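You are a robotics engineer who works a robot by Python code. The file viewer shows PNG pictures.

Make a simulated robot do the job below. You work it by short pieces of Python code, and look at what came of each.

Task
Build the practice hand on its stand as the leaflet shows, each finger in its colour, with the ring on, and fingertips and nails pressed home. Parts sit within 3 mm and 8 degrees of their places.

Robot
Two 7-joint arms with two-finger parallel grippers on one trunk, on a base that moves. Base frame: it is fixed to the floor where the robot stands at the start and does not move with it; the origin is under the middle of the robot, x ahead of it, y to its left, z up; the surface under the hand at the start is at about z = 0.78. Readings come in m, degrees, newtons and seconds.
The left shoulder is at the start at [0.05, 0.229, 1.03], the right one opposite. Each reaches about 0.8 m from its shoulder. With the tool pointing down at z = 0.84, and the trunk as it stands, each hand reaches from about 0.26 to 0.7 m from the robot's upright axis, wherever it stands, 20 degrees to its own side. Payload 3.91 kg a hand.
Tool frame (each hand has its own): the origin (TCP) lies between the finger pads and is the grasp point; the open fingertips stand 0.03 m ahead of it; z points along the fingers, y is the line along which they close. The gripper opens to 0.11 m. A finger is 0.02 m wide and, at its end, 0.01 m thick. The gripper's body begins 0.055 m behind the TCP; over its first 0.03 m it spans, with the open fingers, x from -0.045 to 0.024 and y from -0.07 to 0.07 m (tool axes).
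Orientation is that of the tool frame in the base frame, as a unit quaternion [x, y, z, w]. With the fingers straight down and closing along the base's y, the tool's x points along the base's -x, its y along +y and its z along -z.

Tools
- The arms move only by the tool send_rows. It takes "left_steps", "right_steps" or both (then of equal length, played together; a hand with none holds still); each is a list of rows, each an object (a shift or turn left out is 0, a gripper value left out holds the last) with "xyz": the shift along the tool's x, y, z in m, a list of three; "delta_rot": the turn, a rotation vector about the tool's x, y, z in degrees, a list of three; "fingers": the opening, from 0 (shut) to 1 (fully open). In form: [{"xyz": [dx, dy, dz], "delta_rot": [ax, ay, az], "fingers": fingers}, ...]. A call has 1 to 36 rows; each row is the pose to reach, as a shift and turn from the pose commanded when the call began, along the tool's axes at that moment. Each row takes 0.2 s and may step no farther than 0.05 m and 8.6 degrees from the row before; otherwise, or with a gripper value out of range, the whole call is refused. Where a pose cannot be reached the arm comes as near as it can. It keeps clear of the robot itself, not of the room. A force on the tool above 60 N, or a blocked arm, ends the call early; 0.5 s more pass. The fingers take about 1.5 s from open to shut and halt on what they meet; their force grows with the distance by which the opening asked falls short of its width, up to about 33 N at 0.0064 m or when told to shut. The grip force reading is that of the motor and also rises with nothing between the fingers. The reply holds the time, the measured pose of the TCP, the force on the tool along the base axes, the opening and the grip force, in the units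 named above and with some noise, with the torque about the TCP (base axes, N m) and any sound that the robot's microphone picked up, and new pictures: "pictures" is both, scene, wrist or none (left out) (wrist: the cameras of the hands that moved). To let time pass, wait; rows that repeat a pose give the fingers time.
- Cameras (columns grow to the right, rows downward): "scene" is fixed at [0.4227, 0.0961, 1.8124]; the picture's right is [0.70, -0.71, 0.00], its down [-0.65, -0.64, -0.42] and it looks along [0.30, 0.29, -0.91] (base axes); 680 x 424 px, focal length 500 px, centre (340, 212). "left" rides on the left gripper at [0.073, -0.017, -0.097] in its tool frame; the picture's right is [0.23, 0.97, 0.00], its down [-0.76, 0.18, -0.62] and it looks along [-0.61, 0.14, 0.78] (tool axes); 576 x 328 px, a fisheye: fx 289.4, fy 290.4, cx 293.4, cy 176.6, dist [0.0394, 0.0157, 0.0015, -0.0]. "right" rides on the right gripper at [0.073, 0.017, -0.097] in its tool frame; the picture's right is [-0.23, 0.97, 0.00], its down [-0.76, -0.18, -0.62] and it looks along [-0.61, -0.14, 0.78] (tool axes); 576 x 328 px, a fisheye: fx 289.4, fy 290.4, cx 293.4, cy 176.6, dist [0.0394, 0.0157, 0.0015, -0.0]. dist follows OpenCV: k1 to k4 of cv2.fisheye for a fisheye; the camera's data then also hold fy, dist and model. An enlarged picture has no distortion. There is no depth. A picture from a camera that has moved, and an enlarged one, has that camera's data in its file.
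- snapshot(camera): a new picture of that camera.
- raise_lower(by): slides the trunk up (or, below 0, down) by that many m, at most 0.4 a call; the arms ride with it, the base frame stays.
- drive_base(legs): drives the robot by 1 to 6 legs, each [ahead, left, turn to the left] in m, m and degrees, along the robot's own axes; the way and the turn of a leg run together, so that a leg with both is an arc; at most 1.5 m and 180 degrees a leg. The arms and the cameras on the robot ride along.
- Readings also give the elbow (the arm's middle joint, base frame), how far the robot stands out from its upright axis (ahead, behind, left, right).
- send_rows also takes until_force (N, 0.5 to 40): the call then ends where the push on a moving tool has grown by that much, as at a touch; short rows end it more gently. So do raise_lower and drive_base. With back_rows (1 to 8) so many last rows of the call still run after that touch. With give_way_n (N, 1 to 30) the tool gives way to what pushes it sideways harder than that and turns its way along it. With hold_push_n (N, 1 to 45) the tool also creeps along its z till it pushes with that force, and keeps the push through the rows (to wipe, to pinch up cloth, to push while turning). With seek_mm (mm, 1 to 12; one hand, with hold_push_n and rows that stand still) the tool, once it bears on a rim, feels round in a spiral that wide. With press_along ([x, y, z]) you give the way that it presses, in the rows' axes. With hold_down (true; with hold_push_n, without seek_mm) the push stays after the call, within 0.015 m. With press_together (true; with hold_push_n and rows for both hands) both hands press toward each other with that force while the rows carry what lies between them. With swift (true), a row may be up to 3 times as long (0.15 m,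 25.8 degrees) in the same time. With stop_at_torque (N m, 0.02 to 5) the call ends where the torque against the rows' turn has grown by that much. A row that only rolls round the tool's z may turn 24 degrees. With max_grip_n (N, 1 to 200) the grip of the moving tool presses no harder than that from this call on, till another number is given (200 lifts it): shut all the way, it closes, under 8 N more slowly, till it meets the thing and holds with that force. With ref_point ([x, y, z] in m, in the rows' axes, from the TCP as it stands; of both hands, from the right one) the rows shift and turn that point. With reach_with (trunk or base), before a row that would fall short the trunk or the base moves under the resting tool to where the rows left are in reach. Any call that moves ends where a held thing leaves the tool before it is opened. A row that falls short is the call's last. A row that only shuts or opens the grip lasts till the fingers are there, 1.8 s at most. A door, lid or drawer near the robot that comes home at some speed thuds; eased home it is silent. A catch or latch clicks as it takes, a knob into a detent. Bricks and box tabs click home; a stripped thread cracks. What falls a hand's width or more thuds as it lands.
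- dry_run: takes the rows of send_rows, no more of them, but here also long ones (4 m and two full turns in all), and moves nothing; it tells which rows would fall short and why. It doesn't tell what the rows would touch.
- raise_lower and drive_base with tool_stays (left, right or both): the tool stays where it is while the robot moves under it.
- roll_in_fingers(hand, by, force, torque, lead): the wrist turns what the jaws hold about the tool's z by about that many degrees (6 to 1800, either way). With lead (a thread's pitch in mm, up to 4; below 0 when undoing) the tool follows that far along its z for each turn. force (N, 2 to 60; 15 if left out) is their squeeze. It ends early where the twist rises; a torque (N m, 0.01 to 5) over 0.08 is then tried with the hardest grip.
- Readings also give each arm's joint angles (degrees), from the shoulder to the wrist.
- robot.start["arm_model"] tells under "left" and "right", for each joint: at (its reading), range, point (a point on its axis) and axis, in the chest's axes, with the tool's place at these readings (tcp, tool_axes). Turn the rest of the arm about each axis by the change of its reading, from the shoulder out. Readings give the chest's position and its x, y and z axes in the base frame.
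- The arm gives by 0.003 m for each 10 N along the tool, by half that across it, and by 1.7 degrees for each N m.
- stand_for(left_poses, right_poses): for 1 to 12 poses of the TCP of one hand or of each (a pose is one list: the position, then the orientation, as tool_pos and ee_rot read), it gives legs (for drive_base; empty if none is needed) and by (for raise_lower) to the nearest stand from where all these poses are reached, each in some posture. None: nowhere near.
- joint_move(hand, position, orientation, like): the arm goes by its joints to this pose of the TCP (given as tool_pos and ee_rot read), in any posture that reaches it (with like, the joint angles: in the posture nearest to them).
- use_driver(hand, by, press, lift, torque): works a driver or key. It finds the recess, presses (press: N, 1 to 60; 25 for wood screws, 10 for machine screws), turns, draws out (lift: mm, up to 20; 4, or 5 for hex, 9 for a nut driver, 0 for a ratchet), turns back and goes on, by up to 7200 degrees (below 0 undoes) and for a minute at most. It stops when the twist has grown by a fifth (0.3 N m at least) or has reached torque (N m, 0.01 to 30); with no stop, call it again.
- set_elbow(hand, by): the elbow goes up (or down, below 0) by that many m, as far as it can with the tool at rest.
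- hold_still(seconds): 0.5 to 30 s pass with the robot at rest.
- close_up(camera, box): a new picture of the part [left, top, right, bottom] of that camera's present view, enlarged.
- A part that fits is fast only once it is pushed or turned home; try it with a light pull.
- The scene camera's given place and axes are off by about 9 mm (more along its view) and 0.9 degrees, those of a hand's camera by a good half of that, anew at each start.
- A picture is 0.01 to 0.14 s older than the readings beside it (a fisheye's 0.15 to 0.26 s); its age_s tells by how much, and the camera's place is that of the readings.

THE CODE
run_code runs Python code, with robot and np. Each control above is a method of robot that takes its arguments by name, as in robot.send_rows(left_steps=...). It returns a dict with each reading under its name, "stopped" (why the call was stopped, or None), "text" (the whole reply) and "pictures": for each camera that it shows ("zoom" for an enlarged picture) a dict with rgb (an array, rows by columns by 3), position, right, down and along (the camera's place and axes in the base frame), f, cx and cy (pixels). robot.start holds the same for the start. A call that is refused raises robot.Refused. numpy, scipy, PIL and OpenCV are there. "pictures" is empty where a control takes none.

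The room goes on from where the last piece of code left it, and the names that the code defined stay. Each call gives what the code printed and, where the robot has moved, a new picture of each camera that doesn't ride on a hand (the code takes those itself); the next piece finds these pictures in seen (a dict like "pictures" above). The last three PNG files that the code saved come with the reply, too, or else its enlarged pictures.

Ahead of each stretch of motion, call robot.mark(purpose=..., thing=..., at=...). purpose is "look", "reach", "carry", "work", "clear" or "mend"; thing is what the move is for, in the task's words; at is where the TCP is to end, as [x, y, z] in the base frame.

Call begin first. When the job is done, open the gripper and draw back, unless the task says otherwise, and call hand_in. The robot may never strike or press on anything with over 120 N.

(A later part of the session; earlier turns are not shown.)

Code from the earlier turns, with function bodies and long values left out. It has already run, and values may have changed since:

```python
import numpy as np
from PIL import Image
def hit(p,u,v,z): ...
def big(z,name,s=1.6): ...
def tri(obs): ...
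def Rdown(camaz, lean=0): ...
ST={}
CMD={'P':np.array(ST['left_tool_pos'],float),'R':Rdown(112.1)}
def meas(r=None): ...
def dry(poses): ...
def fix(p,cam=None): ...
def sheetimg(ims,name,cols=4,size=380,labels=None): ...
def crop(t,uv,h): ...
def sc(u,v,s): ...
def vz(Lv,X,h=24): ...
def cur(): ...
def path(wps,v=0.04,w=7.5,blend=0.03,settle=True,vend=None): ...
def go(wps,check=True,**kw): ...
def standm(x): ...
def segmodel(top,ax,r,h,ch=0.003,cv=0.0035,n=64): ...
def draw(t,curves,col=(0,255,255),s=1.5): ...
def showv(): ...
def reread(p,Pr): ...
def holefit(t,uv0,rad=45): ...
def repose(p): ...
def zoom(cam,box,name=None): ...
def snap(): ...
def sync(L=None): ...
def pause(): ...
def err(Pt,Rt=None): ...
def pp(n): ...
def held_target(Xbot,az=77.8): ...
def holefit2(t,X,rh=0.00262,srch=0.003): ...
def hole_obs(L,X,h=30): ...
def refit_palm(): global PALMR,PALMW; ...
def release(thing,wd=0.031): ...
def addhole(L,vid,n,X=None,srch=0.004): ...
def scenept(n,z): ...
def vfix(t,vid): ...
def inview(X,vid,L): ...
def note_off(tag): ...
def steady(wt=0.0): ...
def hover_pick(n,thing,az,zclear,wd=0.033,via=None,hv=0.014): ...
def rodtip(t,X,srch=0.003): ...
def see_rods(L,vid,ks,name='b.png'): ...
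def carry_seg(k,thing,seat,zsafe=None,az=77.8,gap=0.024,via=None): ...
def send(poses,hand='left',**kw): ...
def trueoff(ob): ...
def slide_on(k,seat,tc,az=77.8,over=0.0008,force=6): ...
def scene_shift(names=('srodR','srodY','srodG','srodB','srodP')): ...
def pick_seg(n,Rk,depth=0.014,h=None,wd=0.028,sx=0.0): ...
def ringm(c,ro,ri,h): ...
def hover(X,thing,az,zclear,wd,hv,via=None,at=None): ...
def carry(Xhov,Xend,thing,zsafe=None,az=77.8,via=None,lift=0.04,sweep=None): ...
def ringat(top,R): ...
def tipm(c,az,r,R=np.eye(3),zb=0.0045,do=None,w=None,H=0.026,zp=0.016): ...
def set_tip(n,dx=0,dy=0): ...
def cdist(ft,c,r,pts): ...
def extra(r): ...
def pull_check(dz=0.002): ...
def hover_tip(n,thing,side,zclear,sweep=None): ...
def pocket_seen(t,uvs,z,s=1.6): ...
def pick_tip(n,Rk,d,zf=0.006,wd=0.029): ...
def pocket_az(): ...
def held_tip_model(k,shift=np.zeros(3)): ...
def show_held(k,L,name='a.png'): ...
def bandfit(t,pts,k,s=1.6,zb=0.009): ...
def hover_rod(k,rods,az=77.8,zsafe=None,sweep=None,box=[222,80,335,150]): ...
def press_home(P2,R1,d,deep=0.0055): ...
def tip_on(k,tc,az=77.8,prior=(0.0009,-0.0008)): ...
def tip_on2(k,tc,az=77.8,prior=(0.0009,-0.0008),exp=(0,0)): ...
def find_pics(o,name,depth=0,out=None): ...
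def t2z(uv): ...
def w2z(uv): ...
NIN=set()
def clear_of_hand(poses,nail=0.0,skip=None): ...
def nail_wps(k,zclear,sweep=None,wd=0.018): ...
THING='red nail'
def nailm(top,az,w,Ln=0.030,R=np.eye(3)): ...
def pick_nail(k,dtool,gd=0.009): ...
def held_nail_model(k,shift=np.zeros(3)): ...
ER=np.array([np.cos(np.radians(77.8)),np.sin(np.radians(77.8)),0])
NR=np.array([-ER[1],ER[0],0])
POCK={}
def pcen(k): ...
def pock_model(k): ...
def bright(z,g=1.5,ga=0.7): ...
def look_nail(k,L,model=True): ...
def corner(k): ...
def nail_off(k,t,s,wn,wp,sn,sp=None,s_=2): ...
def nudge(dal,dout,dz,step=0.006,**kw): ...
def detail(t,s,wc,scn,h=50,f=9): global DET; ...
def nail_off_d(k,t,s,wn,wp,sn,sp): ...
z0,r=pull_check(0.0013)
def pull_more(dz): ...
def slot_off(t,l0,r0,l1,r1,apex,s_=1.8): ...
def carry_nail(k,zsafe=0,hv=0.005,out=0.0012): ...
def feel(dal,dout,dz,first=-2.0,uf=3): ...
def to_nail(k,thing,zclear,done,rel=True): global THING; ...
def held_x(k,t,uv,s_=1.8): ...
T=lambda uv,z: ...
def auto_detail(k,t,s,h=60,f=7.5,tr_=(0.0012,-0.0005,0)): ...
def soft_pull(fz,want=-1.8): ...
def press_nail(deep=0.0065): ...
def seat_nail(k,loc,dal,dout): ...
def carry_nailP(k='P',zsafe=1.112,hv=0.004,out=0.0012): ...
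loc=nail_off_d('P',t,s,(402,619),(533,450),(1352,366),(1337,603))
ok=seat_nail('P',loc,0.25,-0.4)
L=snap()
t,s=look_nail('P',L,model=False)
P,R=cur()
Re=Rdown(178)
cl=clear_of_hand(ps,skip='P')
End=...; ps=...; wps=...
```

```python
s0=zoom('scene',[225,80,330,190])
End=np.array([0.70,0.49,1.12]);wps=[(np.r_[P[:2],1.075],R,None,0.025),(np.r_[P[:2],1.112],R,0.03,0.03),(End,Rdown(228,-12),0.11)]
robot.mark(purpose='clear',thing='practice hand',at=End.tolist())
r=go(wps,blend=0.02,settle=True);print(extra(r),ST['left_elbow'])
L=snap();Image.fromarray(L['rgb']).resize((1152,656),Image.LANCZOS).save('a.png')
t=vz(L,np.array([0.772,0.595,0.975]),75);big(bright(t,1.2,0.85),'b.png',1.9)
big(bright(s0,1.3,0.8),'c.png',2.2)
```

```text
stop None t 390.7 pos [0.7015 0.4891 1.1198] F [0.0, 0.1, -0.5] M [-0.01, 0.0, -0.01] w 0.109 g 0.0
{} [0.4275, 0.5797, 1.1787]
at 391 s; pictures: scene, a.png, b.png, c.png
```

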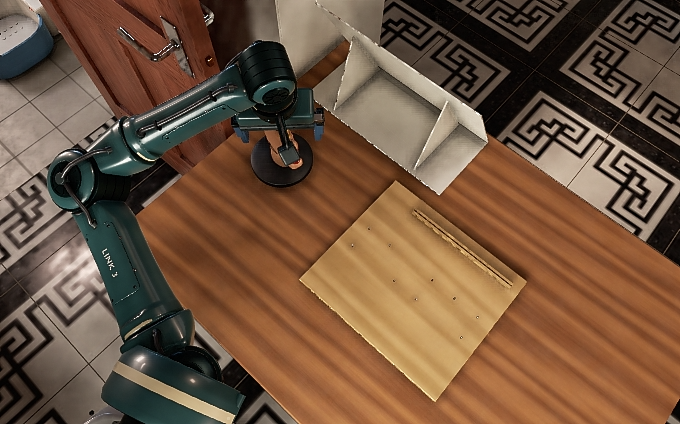

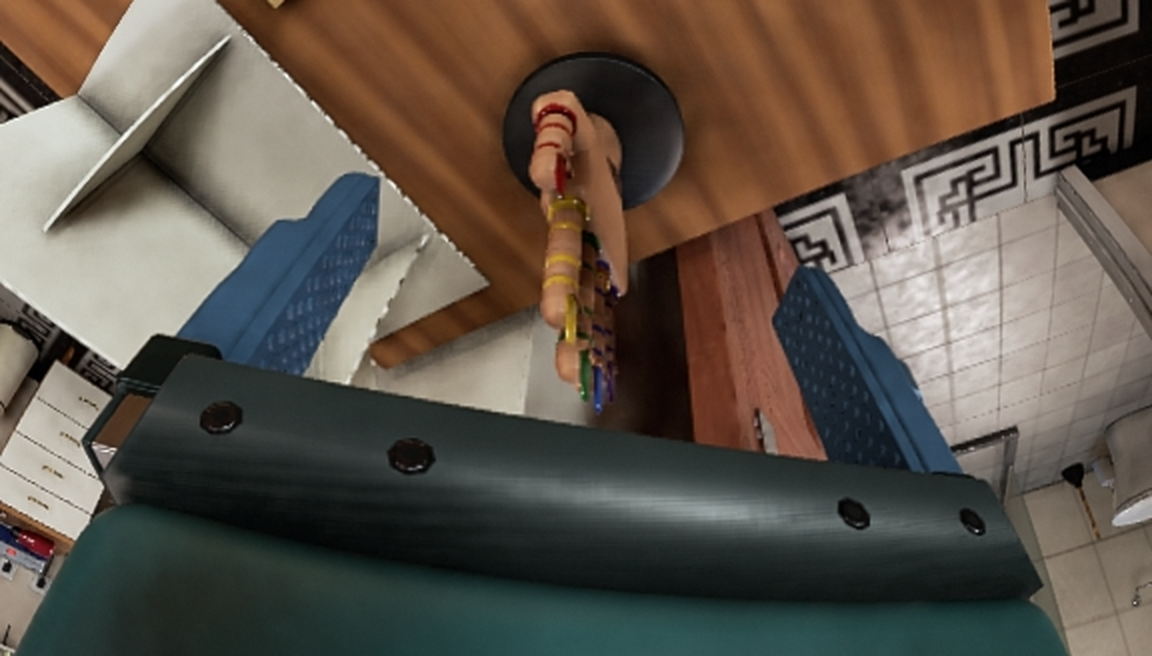

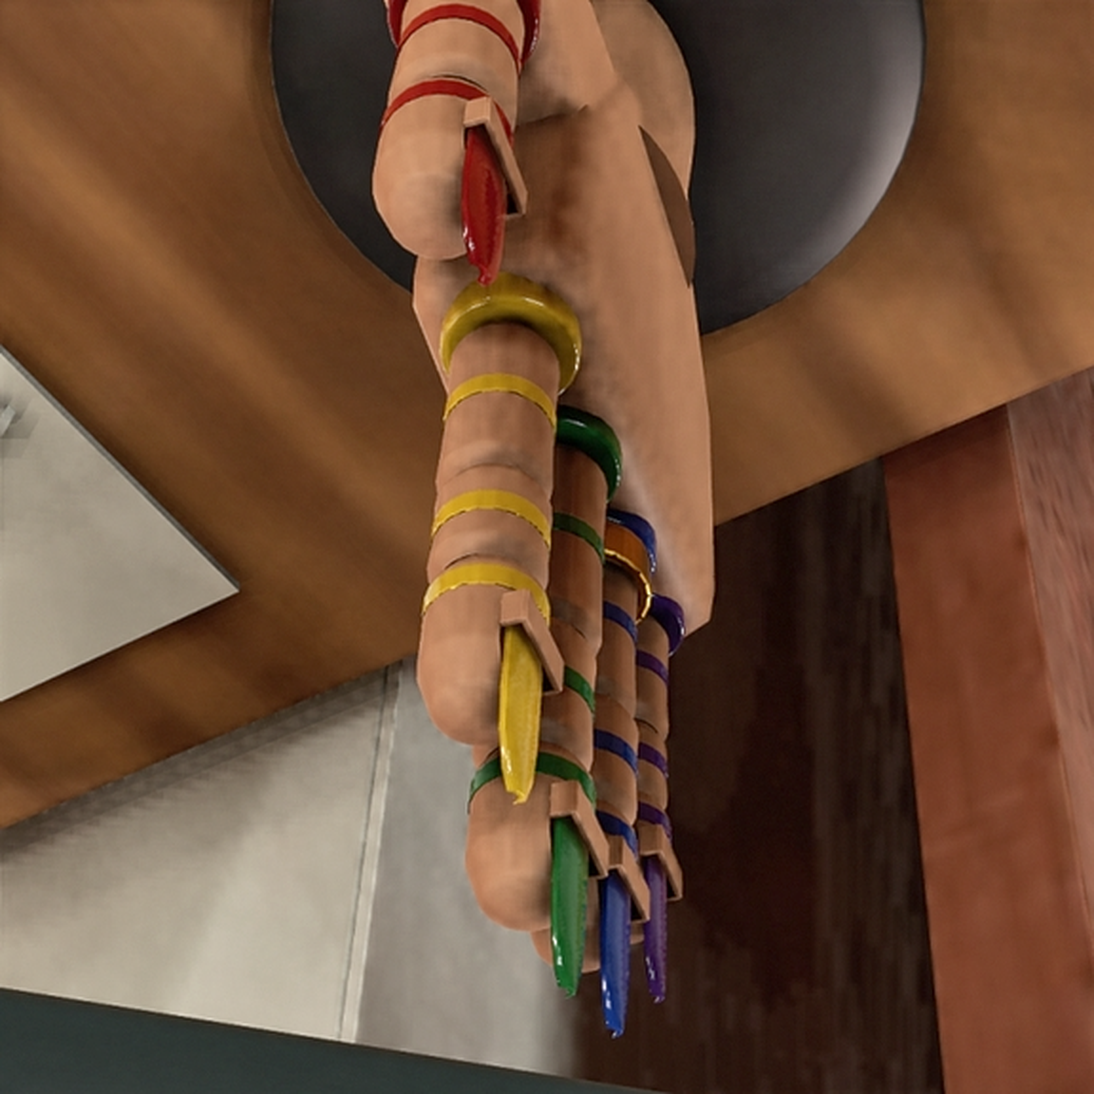

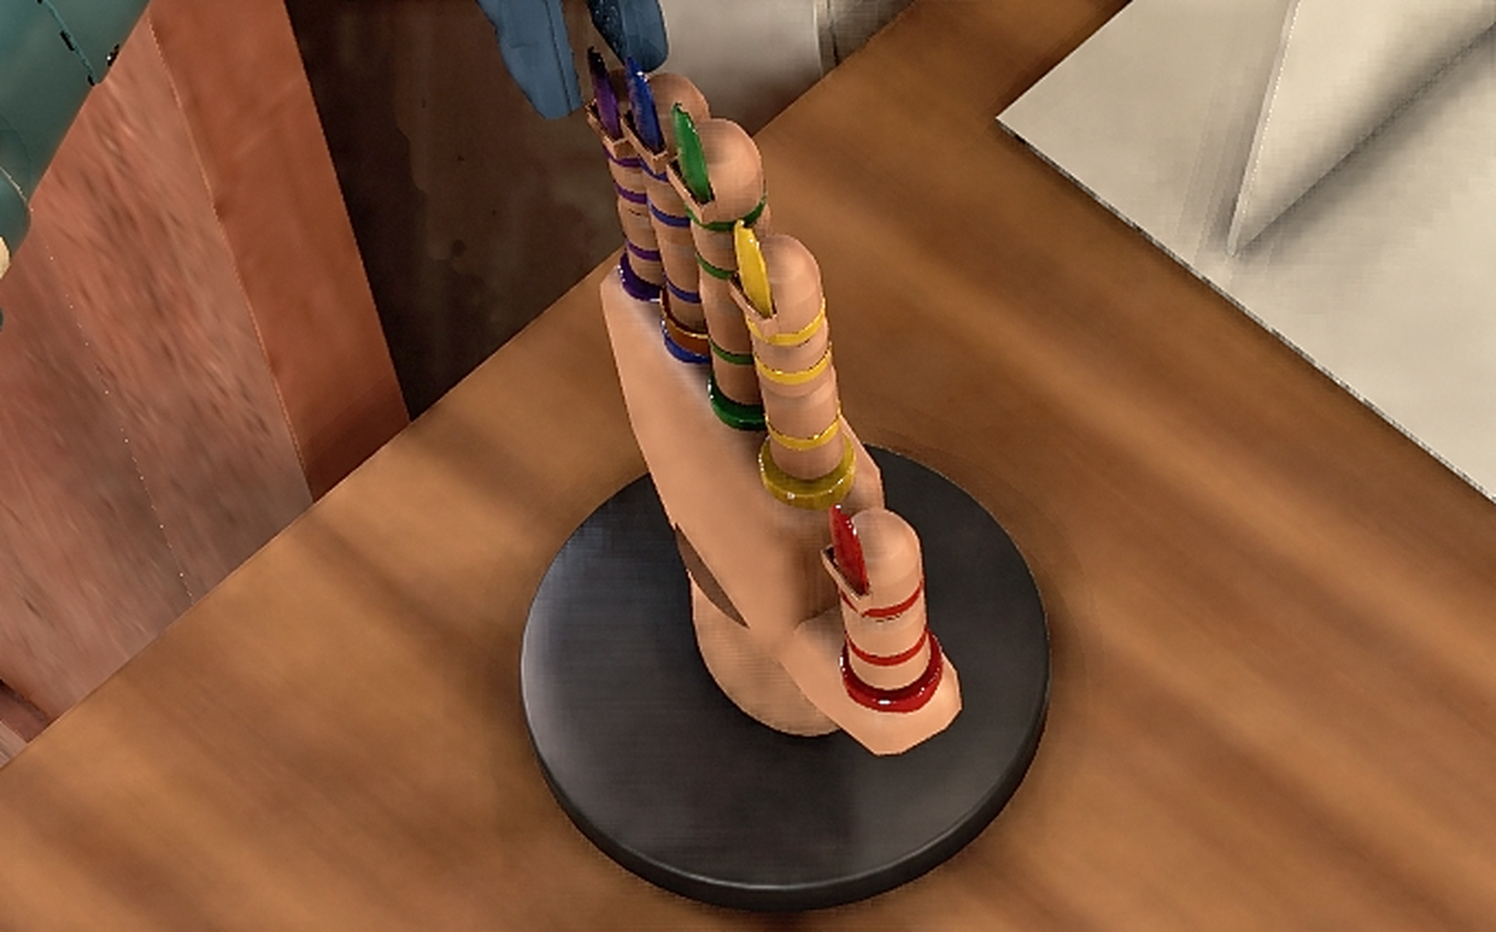

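```python
ims=[];ZF={}
for k in 'RYGBP':
    z=vz(L,pcen(k)+[0,0,0.009],24);ZF[k]=z;ims.append(crop(bright(z),(287.5,287.5),200))
sheetimg(ims,'a.png',3,601,list('RYGBP'))
ft=fix(t);fs=fix(s0)
wt=dict(R=(486,283),Y=(520,800),G=(569,994),B=(615,1034),P=(658,1001));st=dict(R=(838,508),Y=(739,223),G=(677,106),B=(631,59),P=(592,49))
for k in 'RYGBP':
    X,res=tri([(ft,*sc(*wt[k],1.9)),(fs,*sc(*st[k],2.2))]);d=X-pcen(k)
    Xs=hit(fs,*sc(*st[k],2.2),POCK[k]['z']+0.0245)-pcen(k)
    print(k,'scene: tip along/out',np.round([Xs@ER*1000,Xs@NR*1000],1),'| wrist',np.round([(hit(ft,*sc(*wt[k],1.9),POCK[k]['z']+0.0245)-pcen(k))@v*1000 for v in (ER,NR)],1))
```

```text
R scene: tip along/out [ 1.8 -0.7] | wrist [ 3.9 -1.5]
Y scene: tip along/out [ 2.  -0.4] | wrist [ 3.7 -1.9]
G scene: tip along/out [ 1.9 -0.6] | wrist [ 4.8 -2.3]
B scene: tip along/out [ 1.4 -0.7] | wrist [ 5.3 -2.5]
P scene: tip along/out [ 1.5 -0.4] | wrist [ 5.7 -1.9]
at 391 s; pictures: a.png
```

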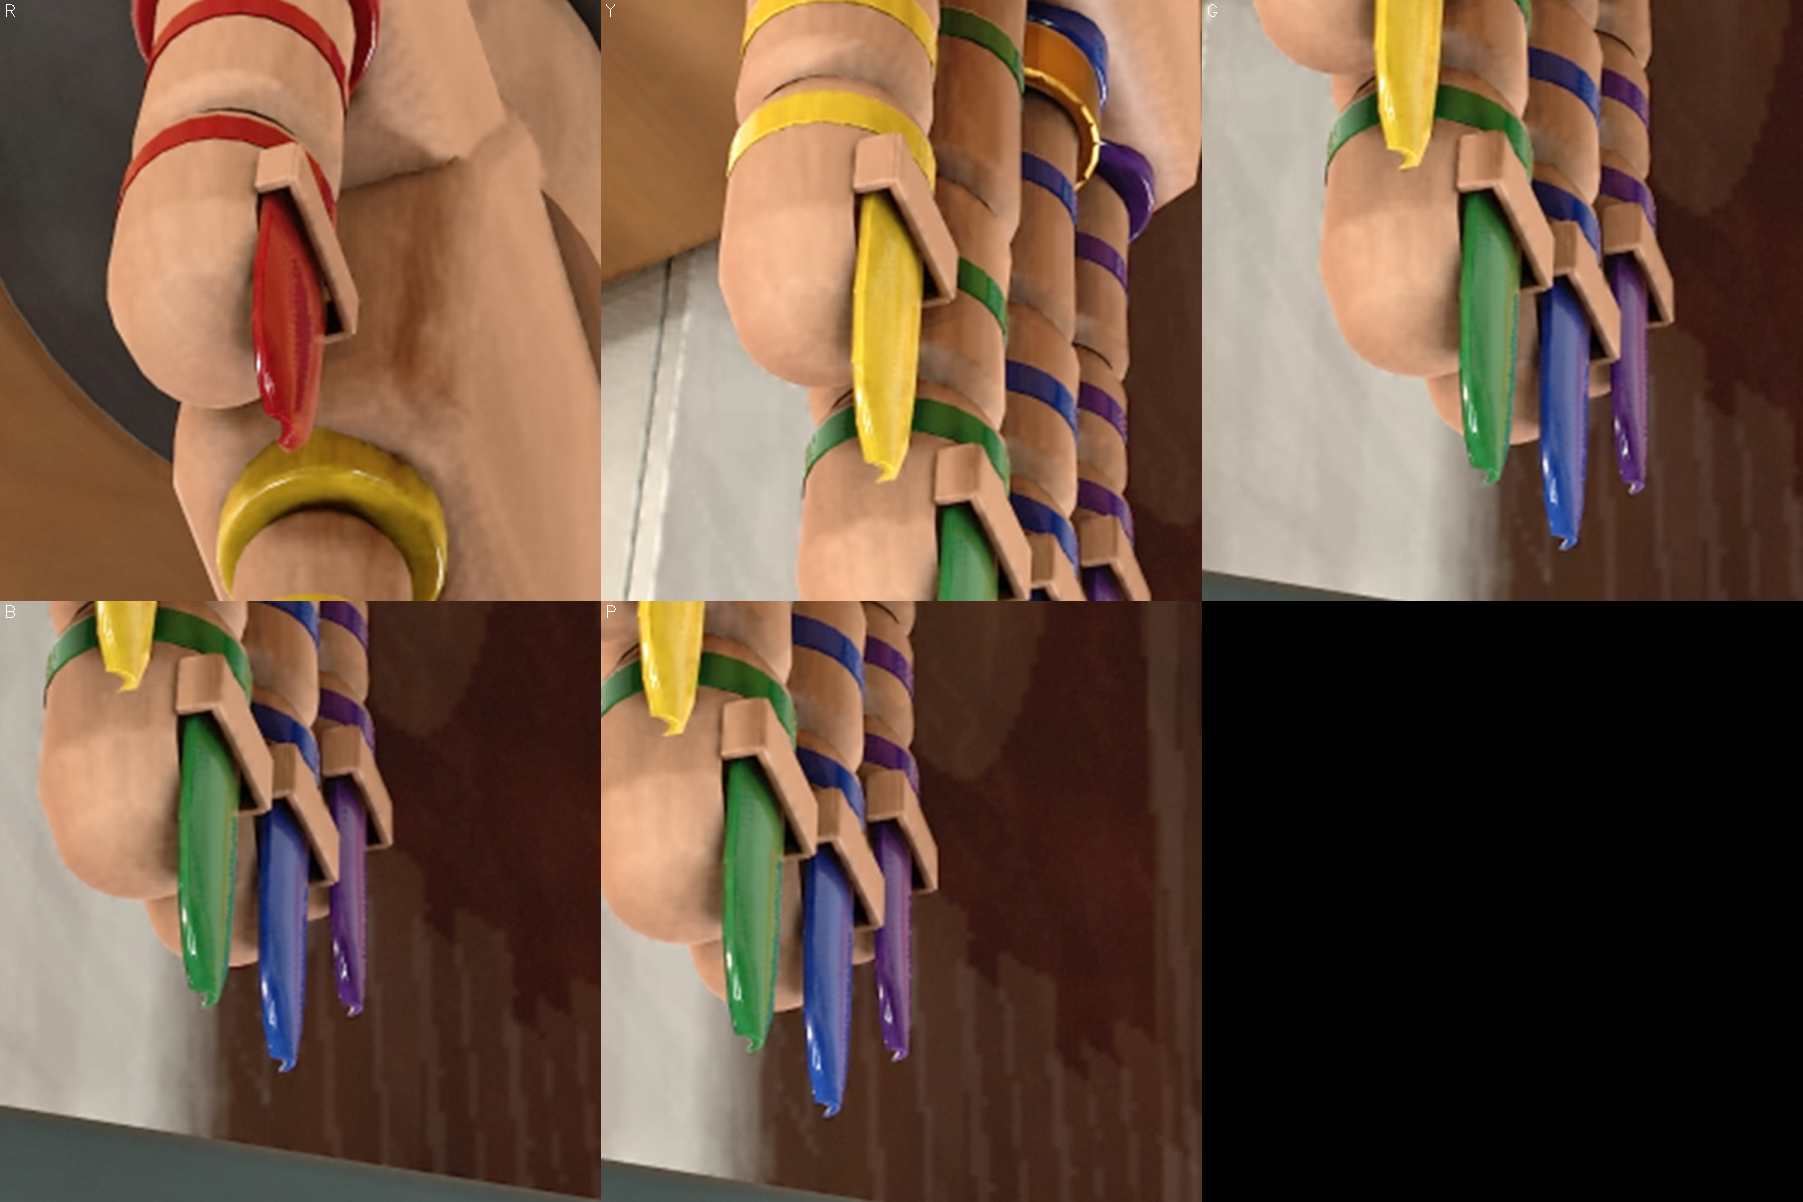

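```python
e2=dict(R=((300,184),(358,331)),Y=((301,186),(356,298)),G=((301,186),(351,284)),B=((301,190),(339,279)),P=((306,216),(336,286)))
for k,(a_,b_) in e2.items():
    f_=lambda p:(np.array(p)+.5)*401/601-.5+87.5
    A,B=[hit(fix(ZF[k]),*f_(p),POCK[k]['z']) for p in (a_,b_)];d=B-A
    print(k,'pocket direction off the row by',round(np.degrees(np.arctan2(d[1],d[0]))-77.8,1),'deg')
print(ST['left_contact_force'],meas()[0])
```

```text
R pocket direction off the row by 1.4 deg
Y pocket direction off the row by 1.8 deg
G pocket direction off the row by 1.5 deg
B pocket direction off the row by -0.8 deg
P pocket direction off the row by 0.2 deg
[0.0, 0.1, -0.5] [0.7015 0.4891 1.1198]
at 391 s; pictures: none, as the robot has not moved
```

Request:
hand_in()

```text
Handed in.
```

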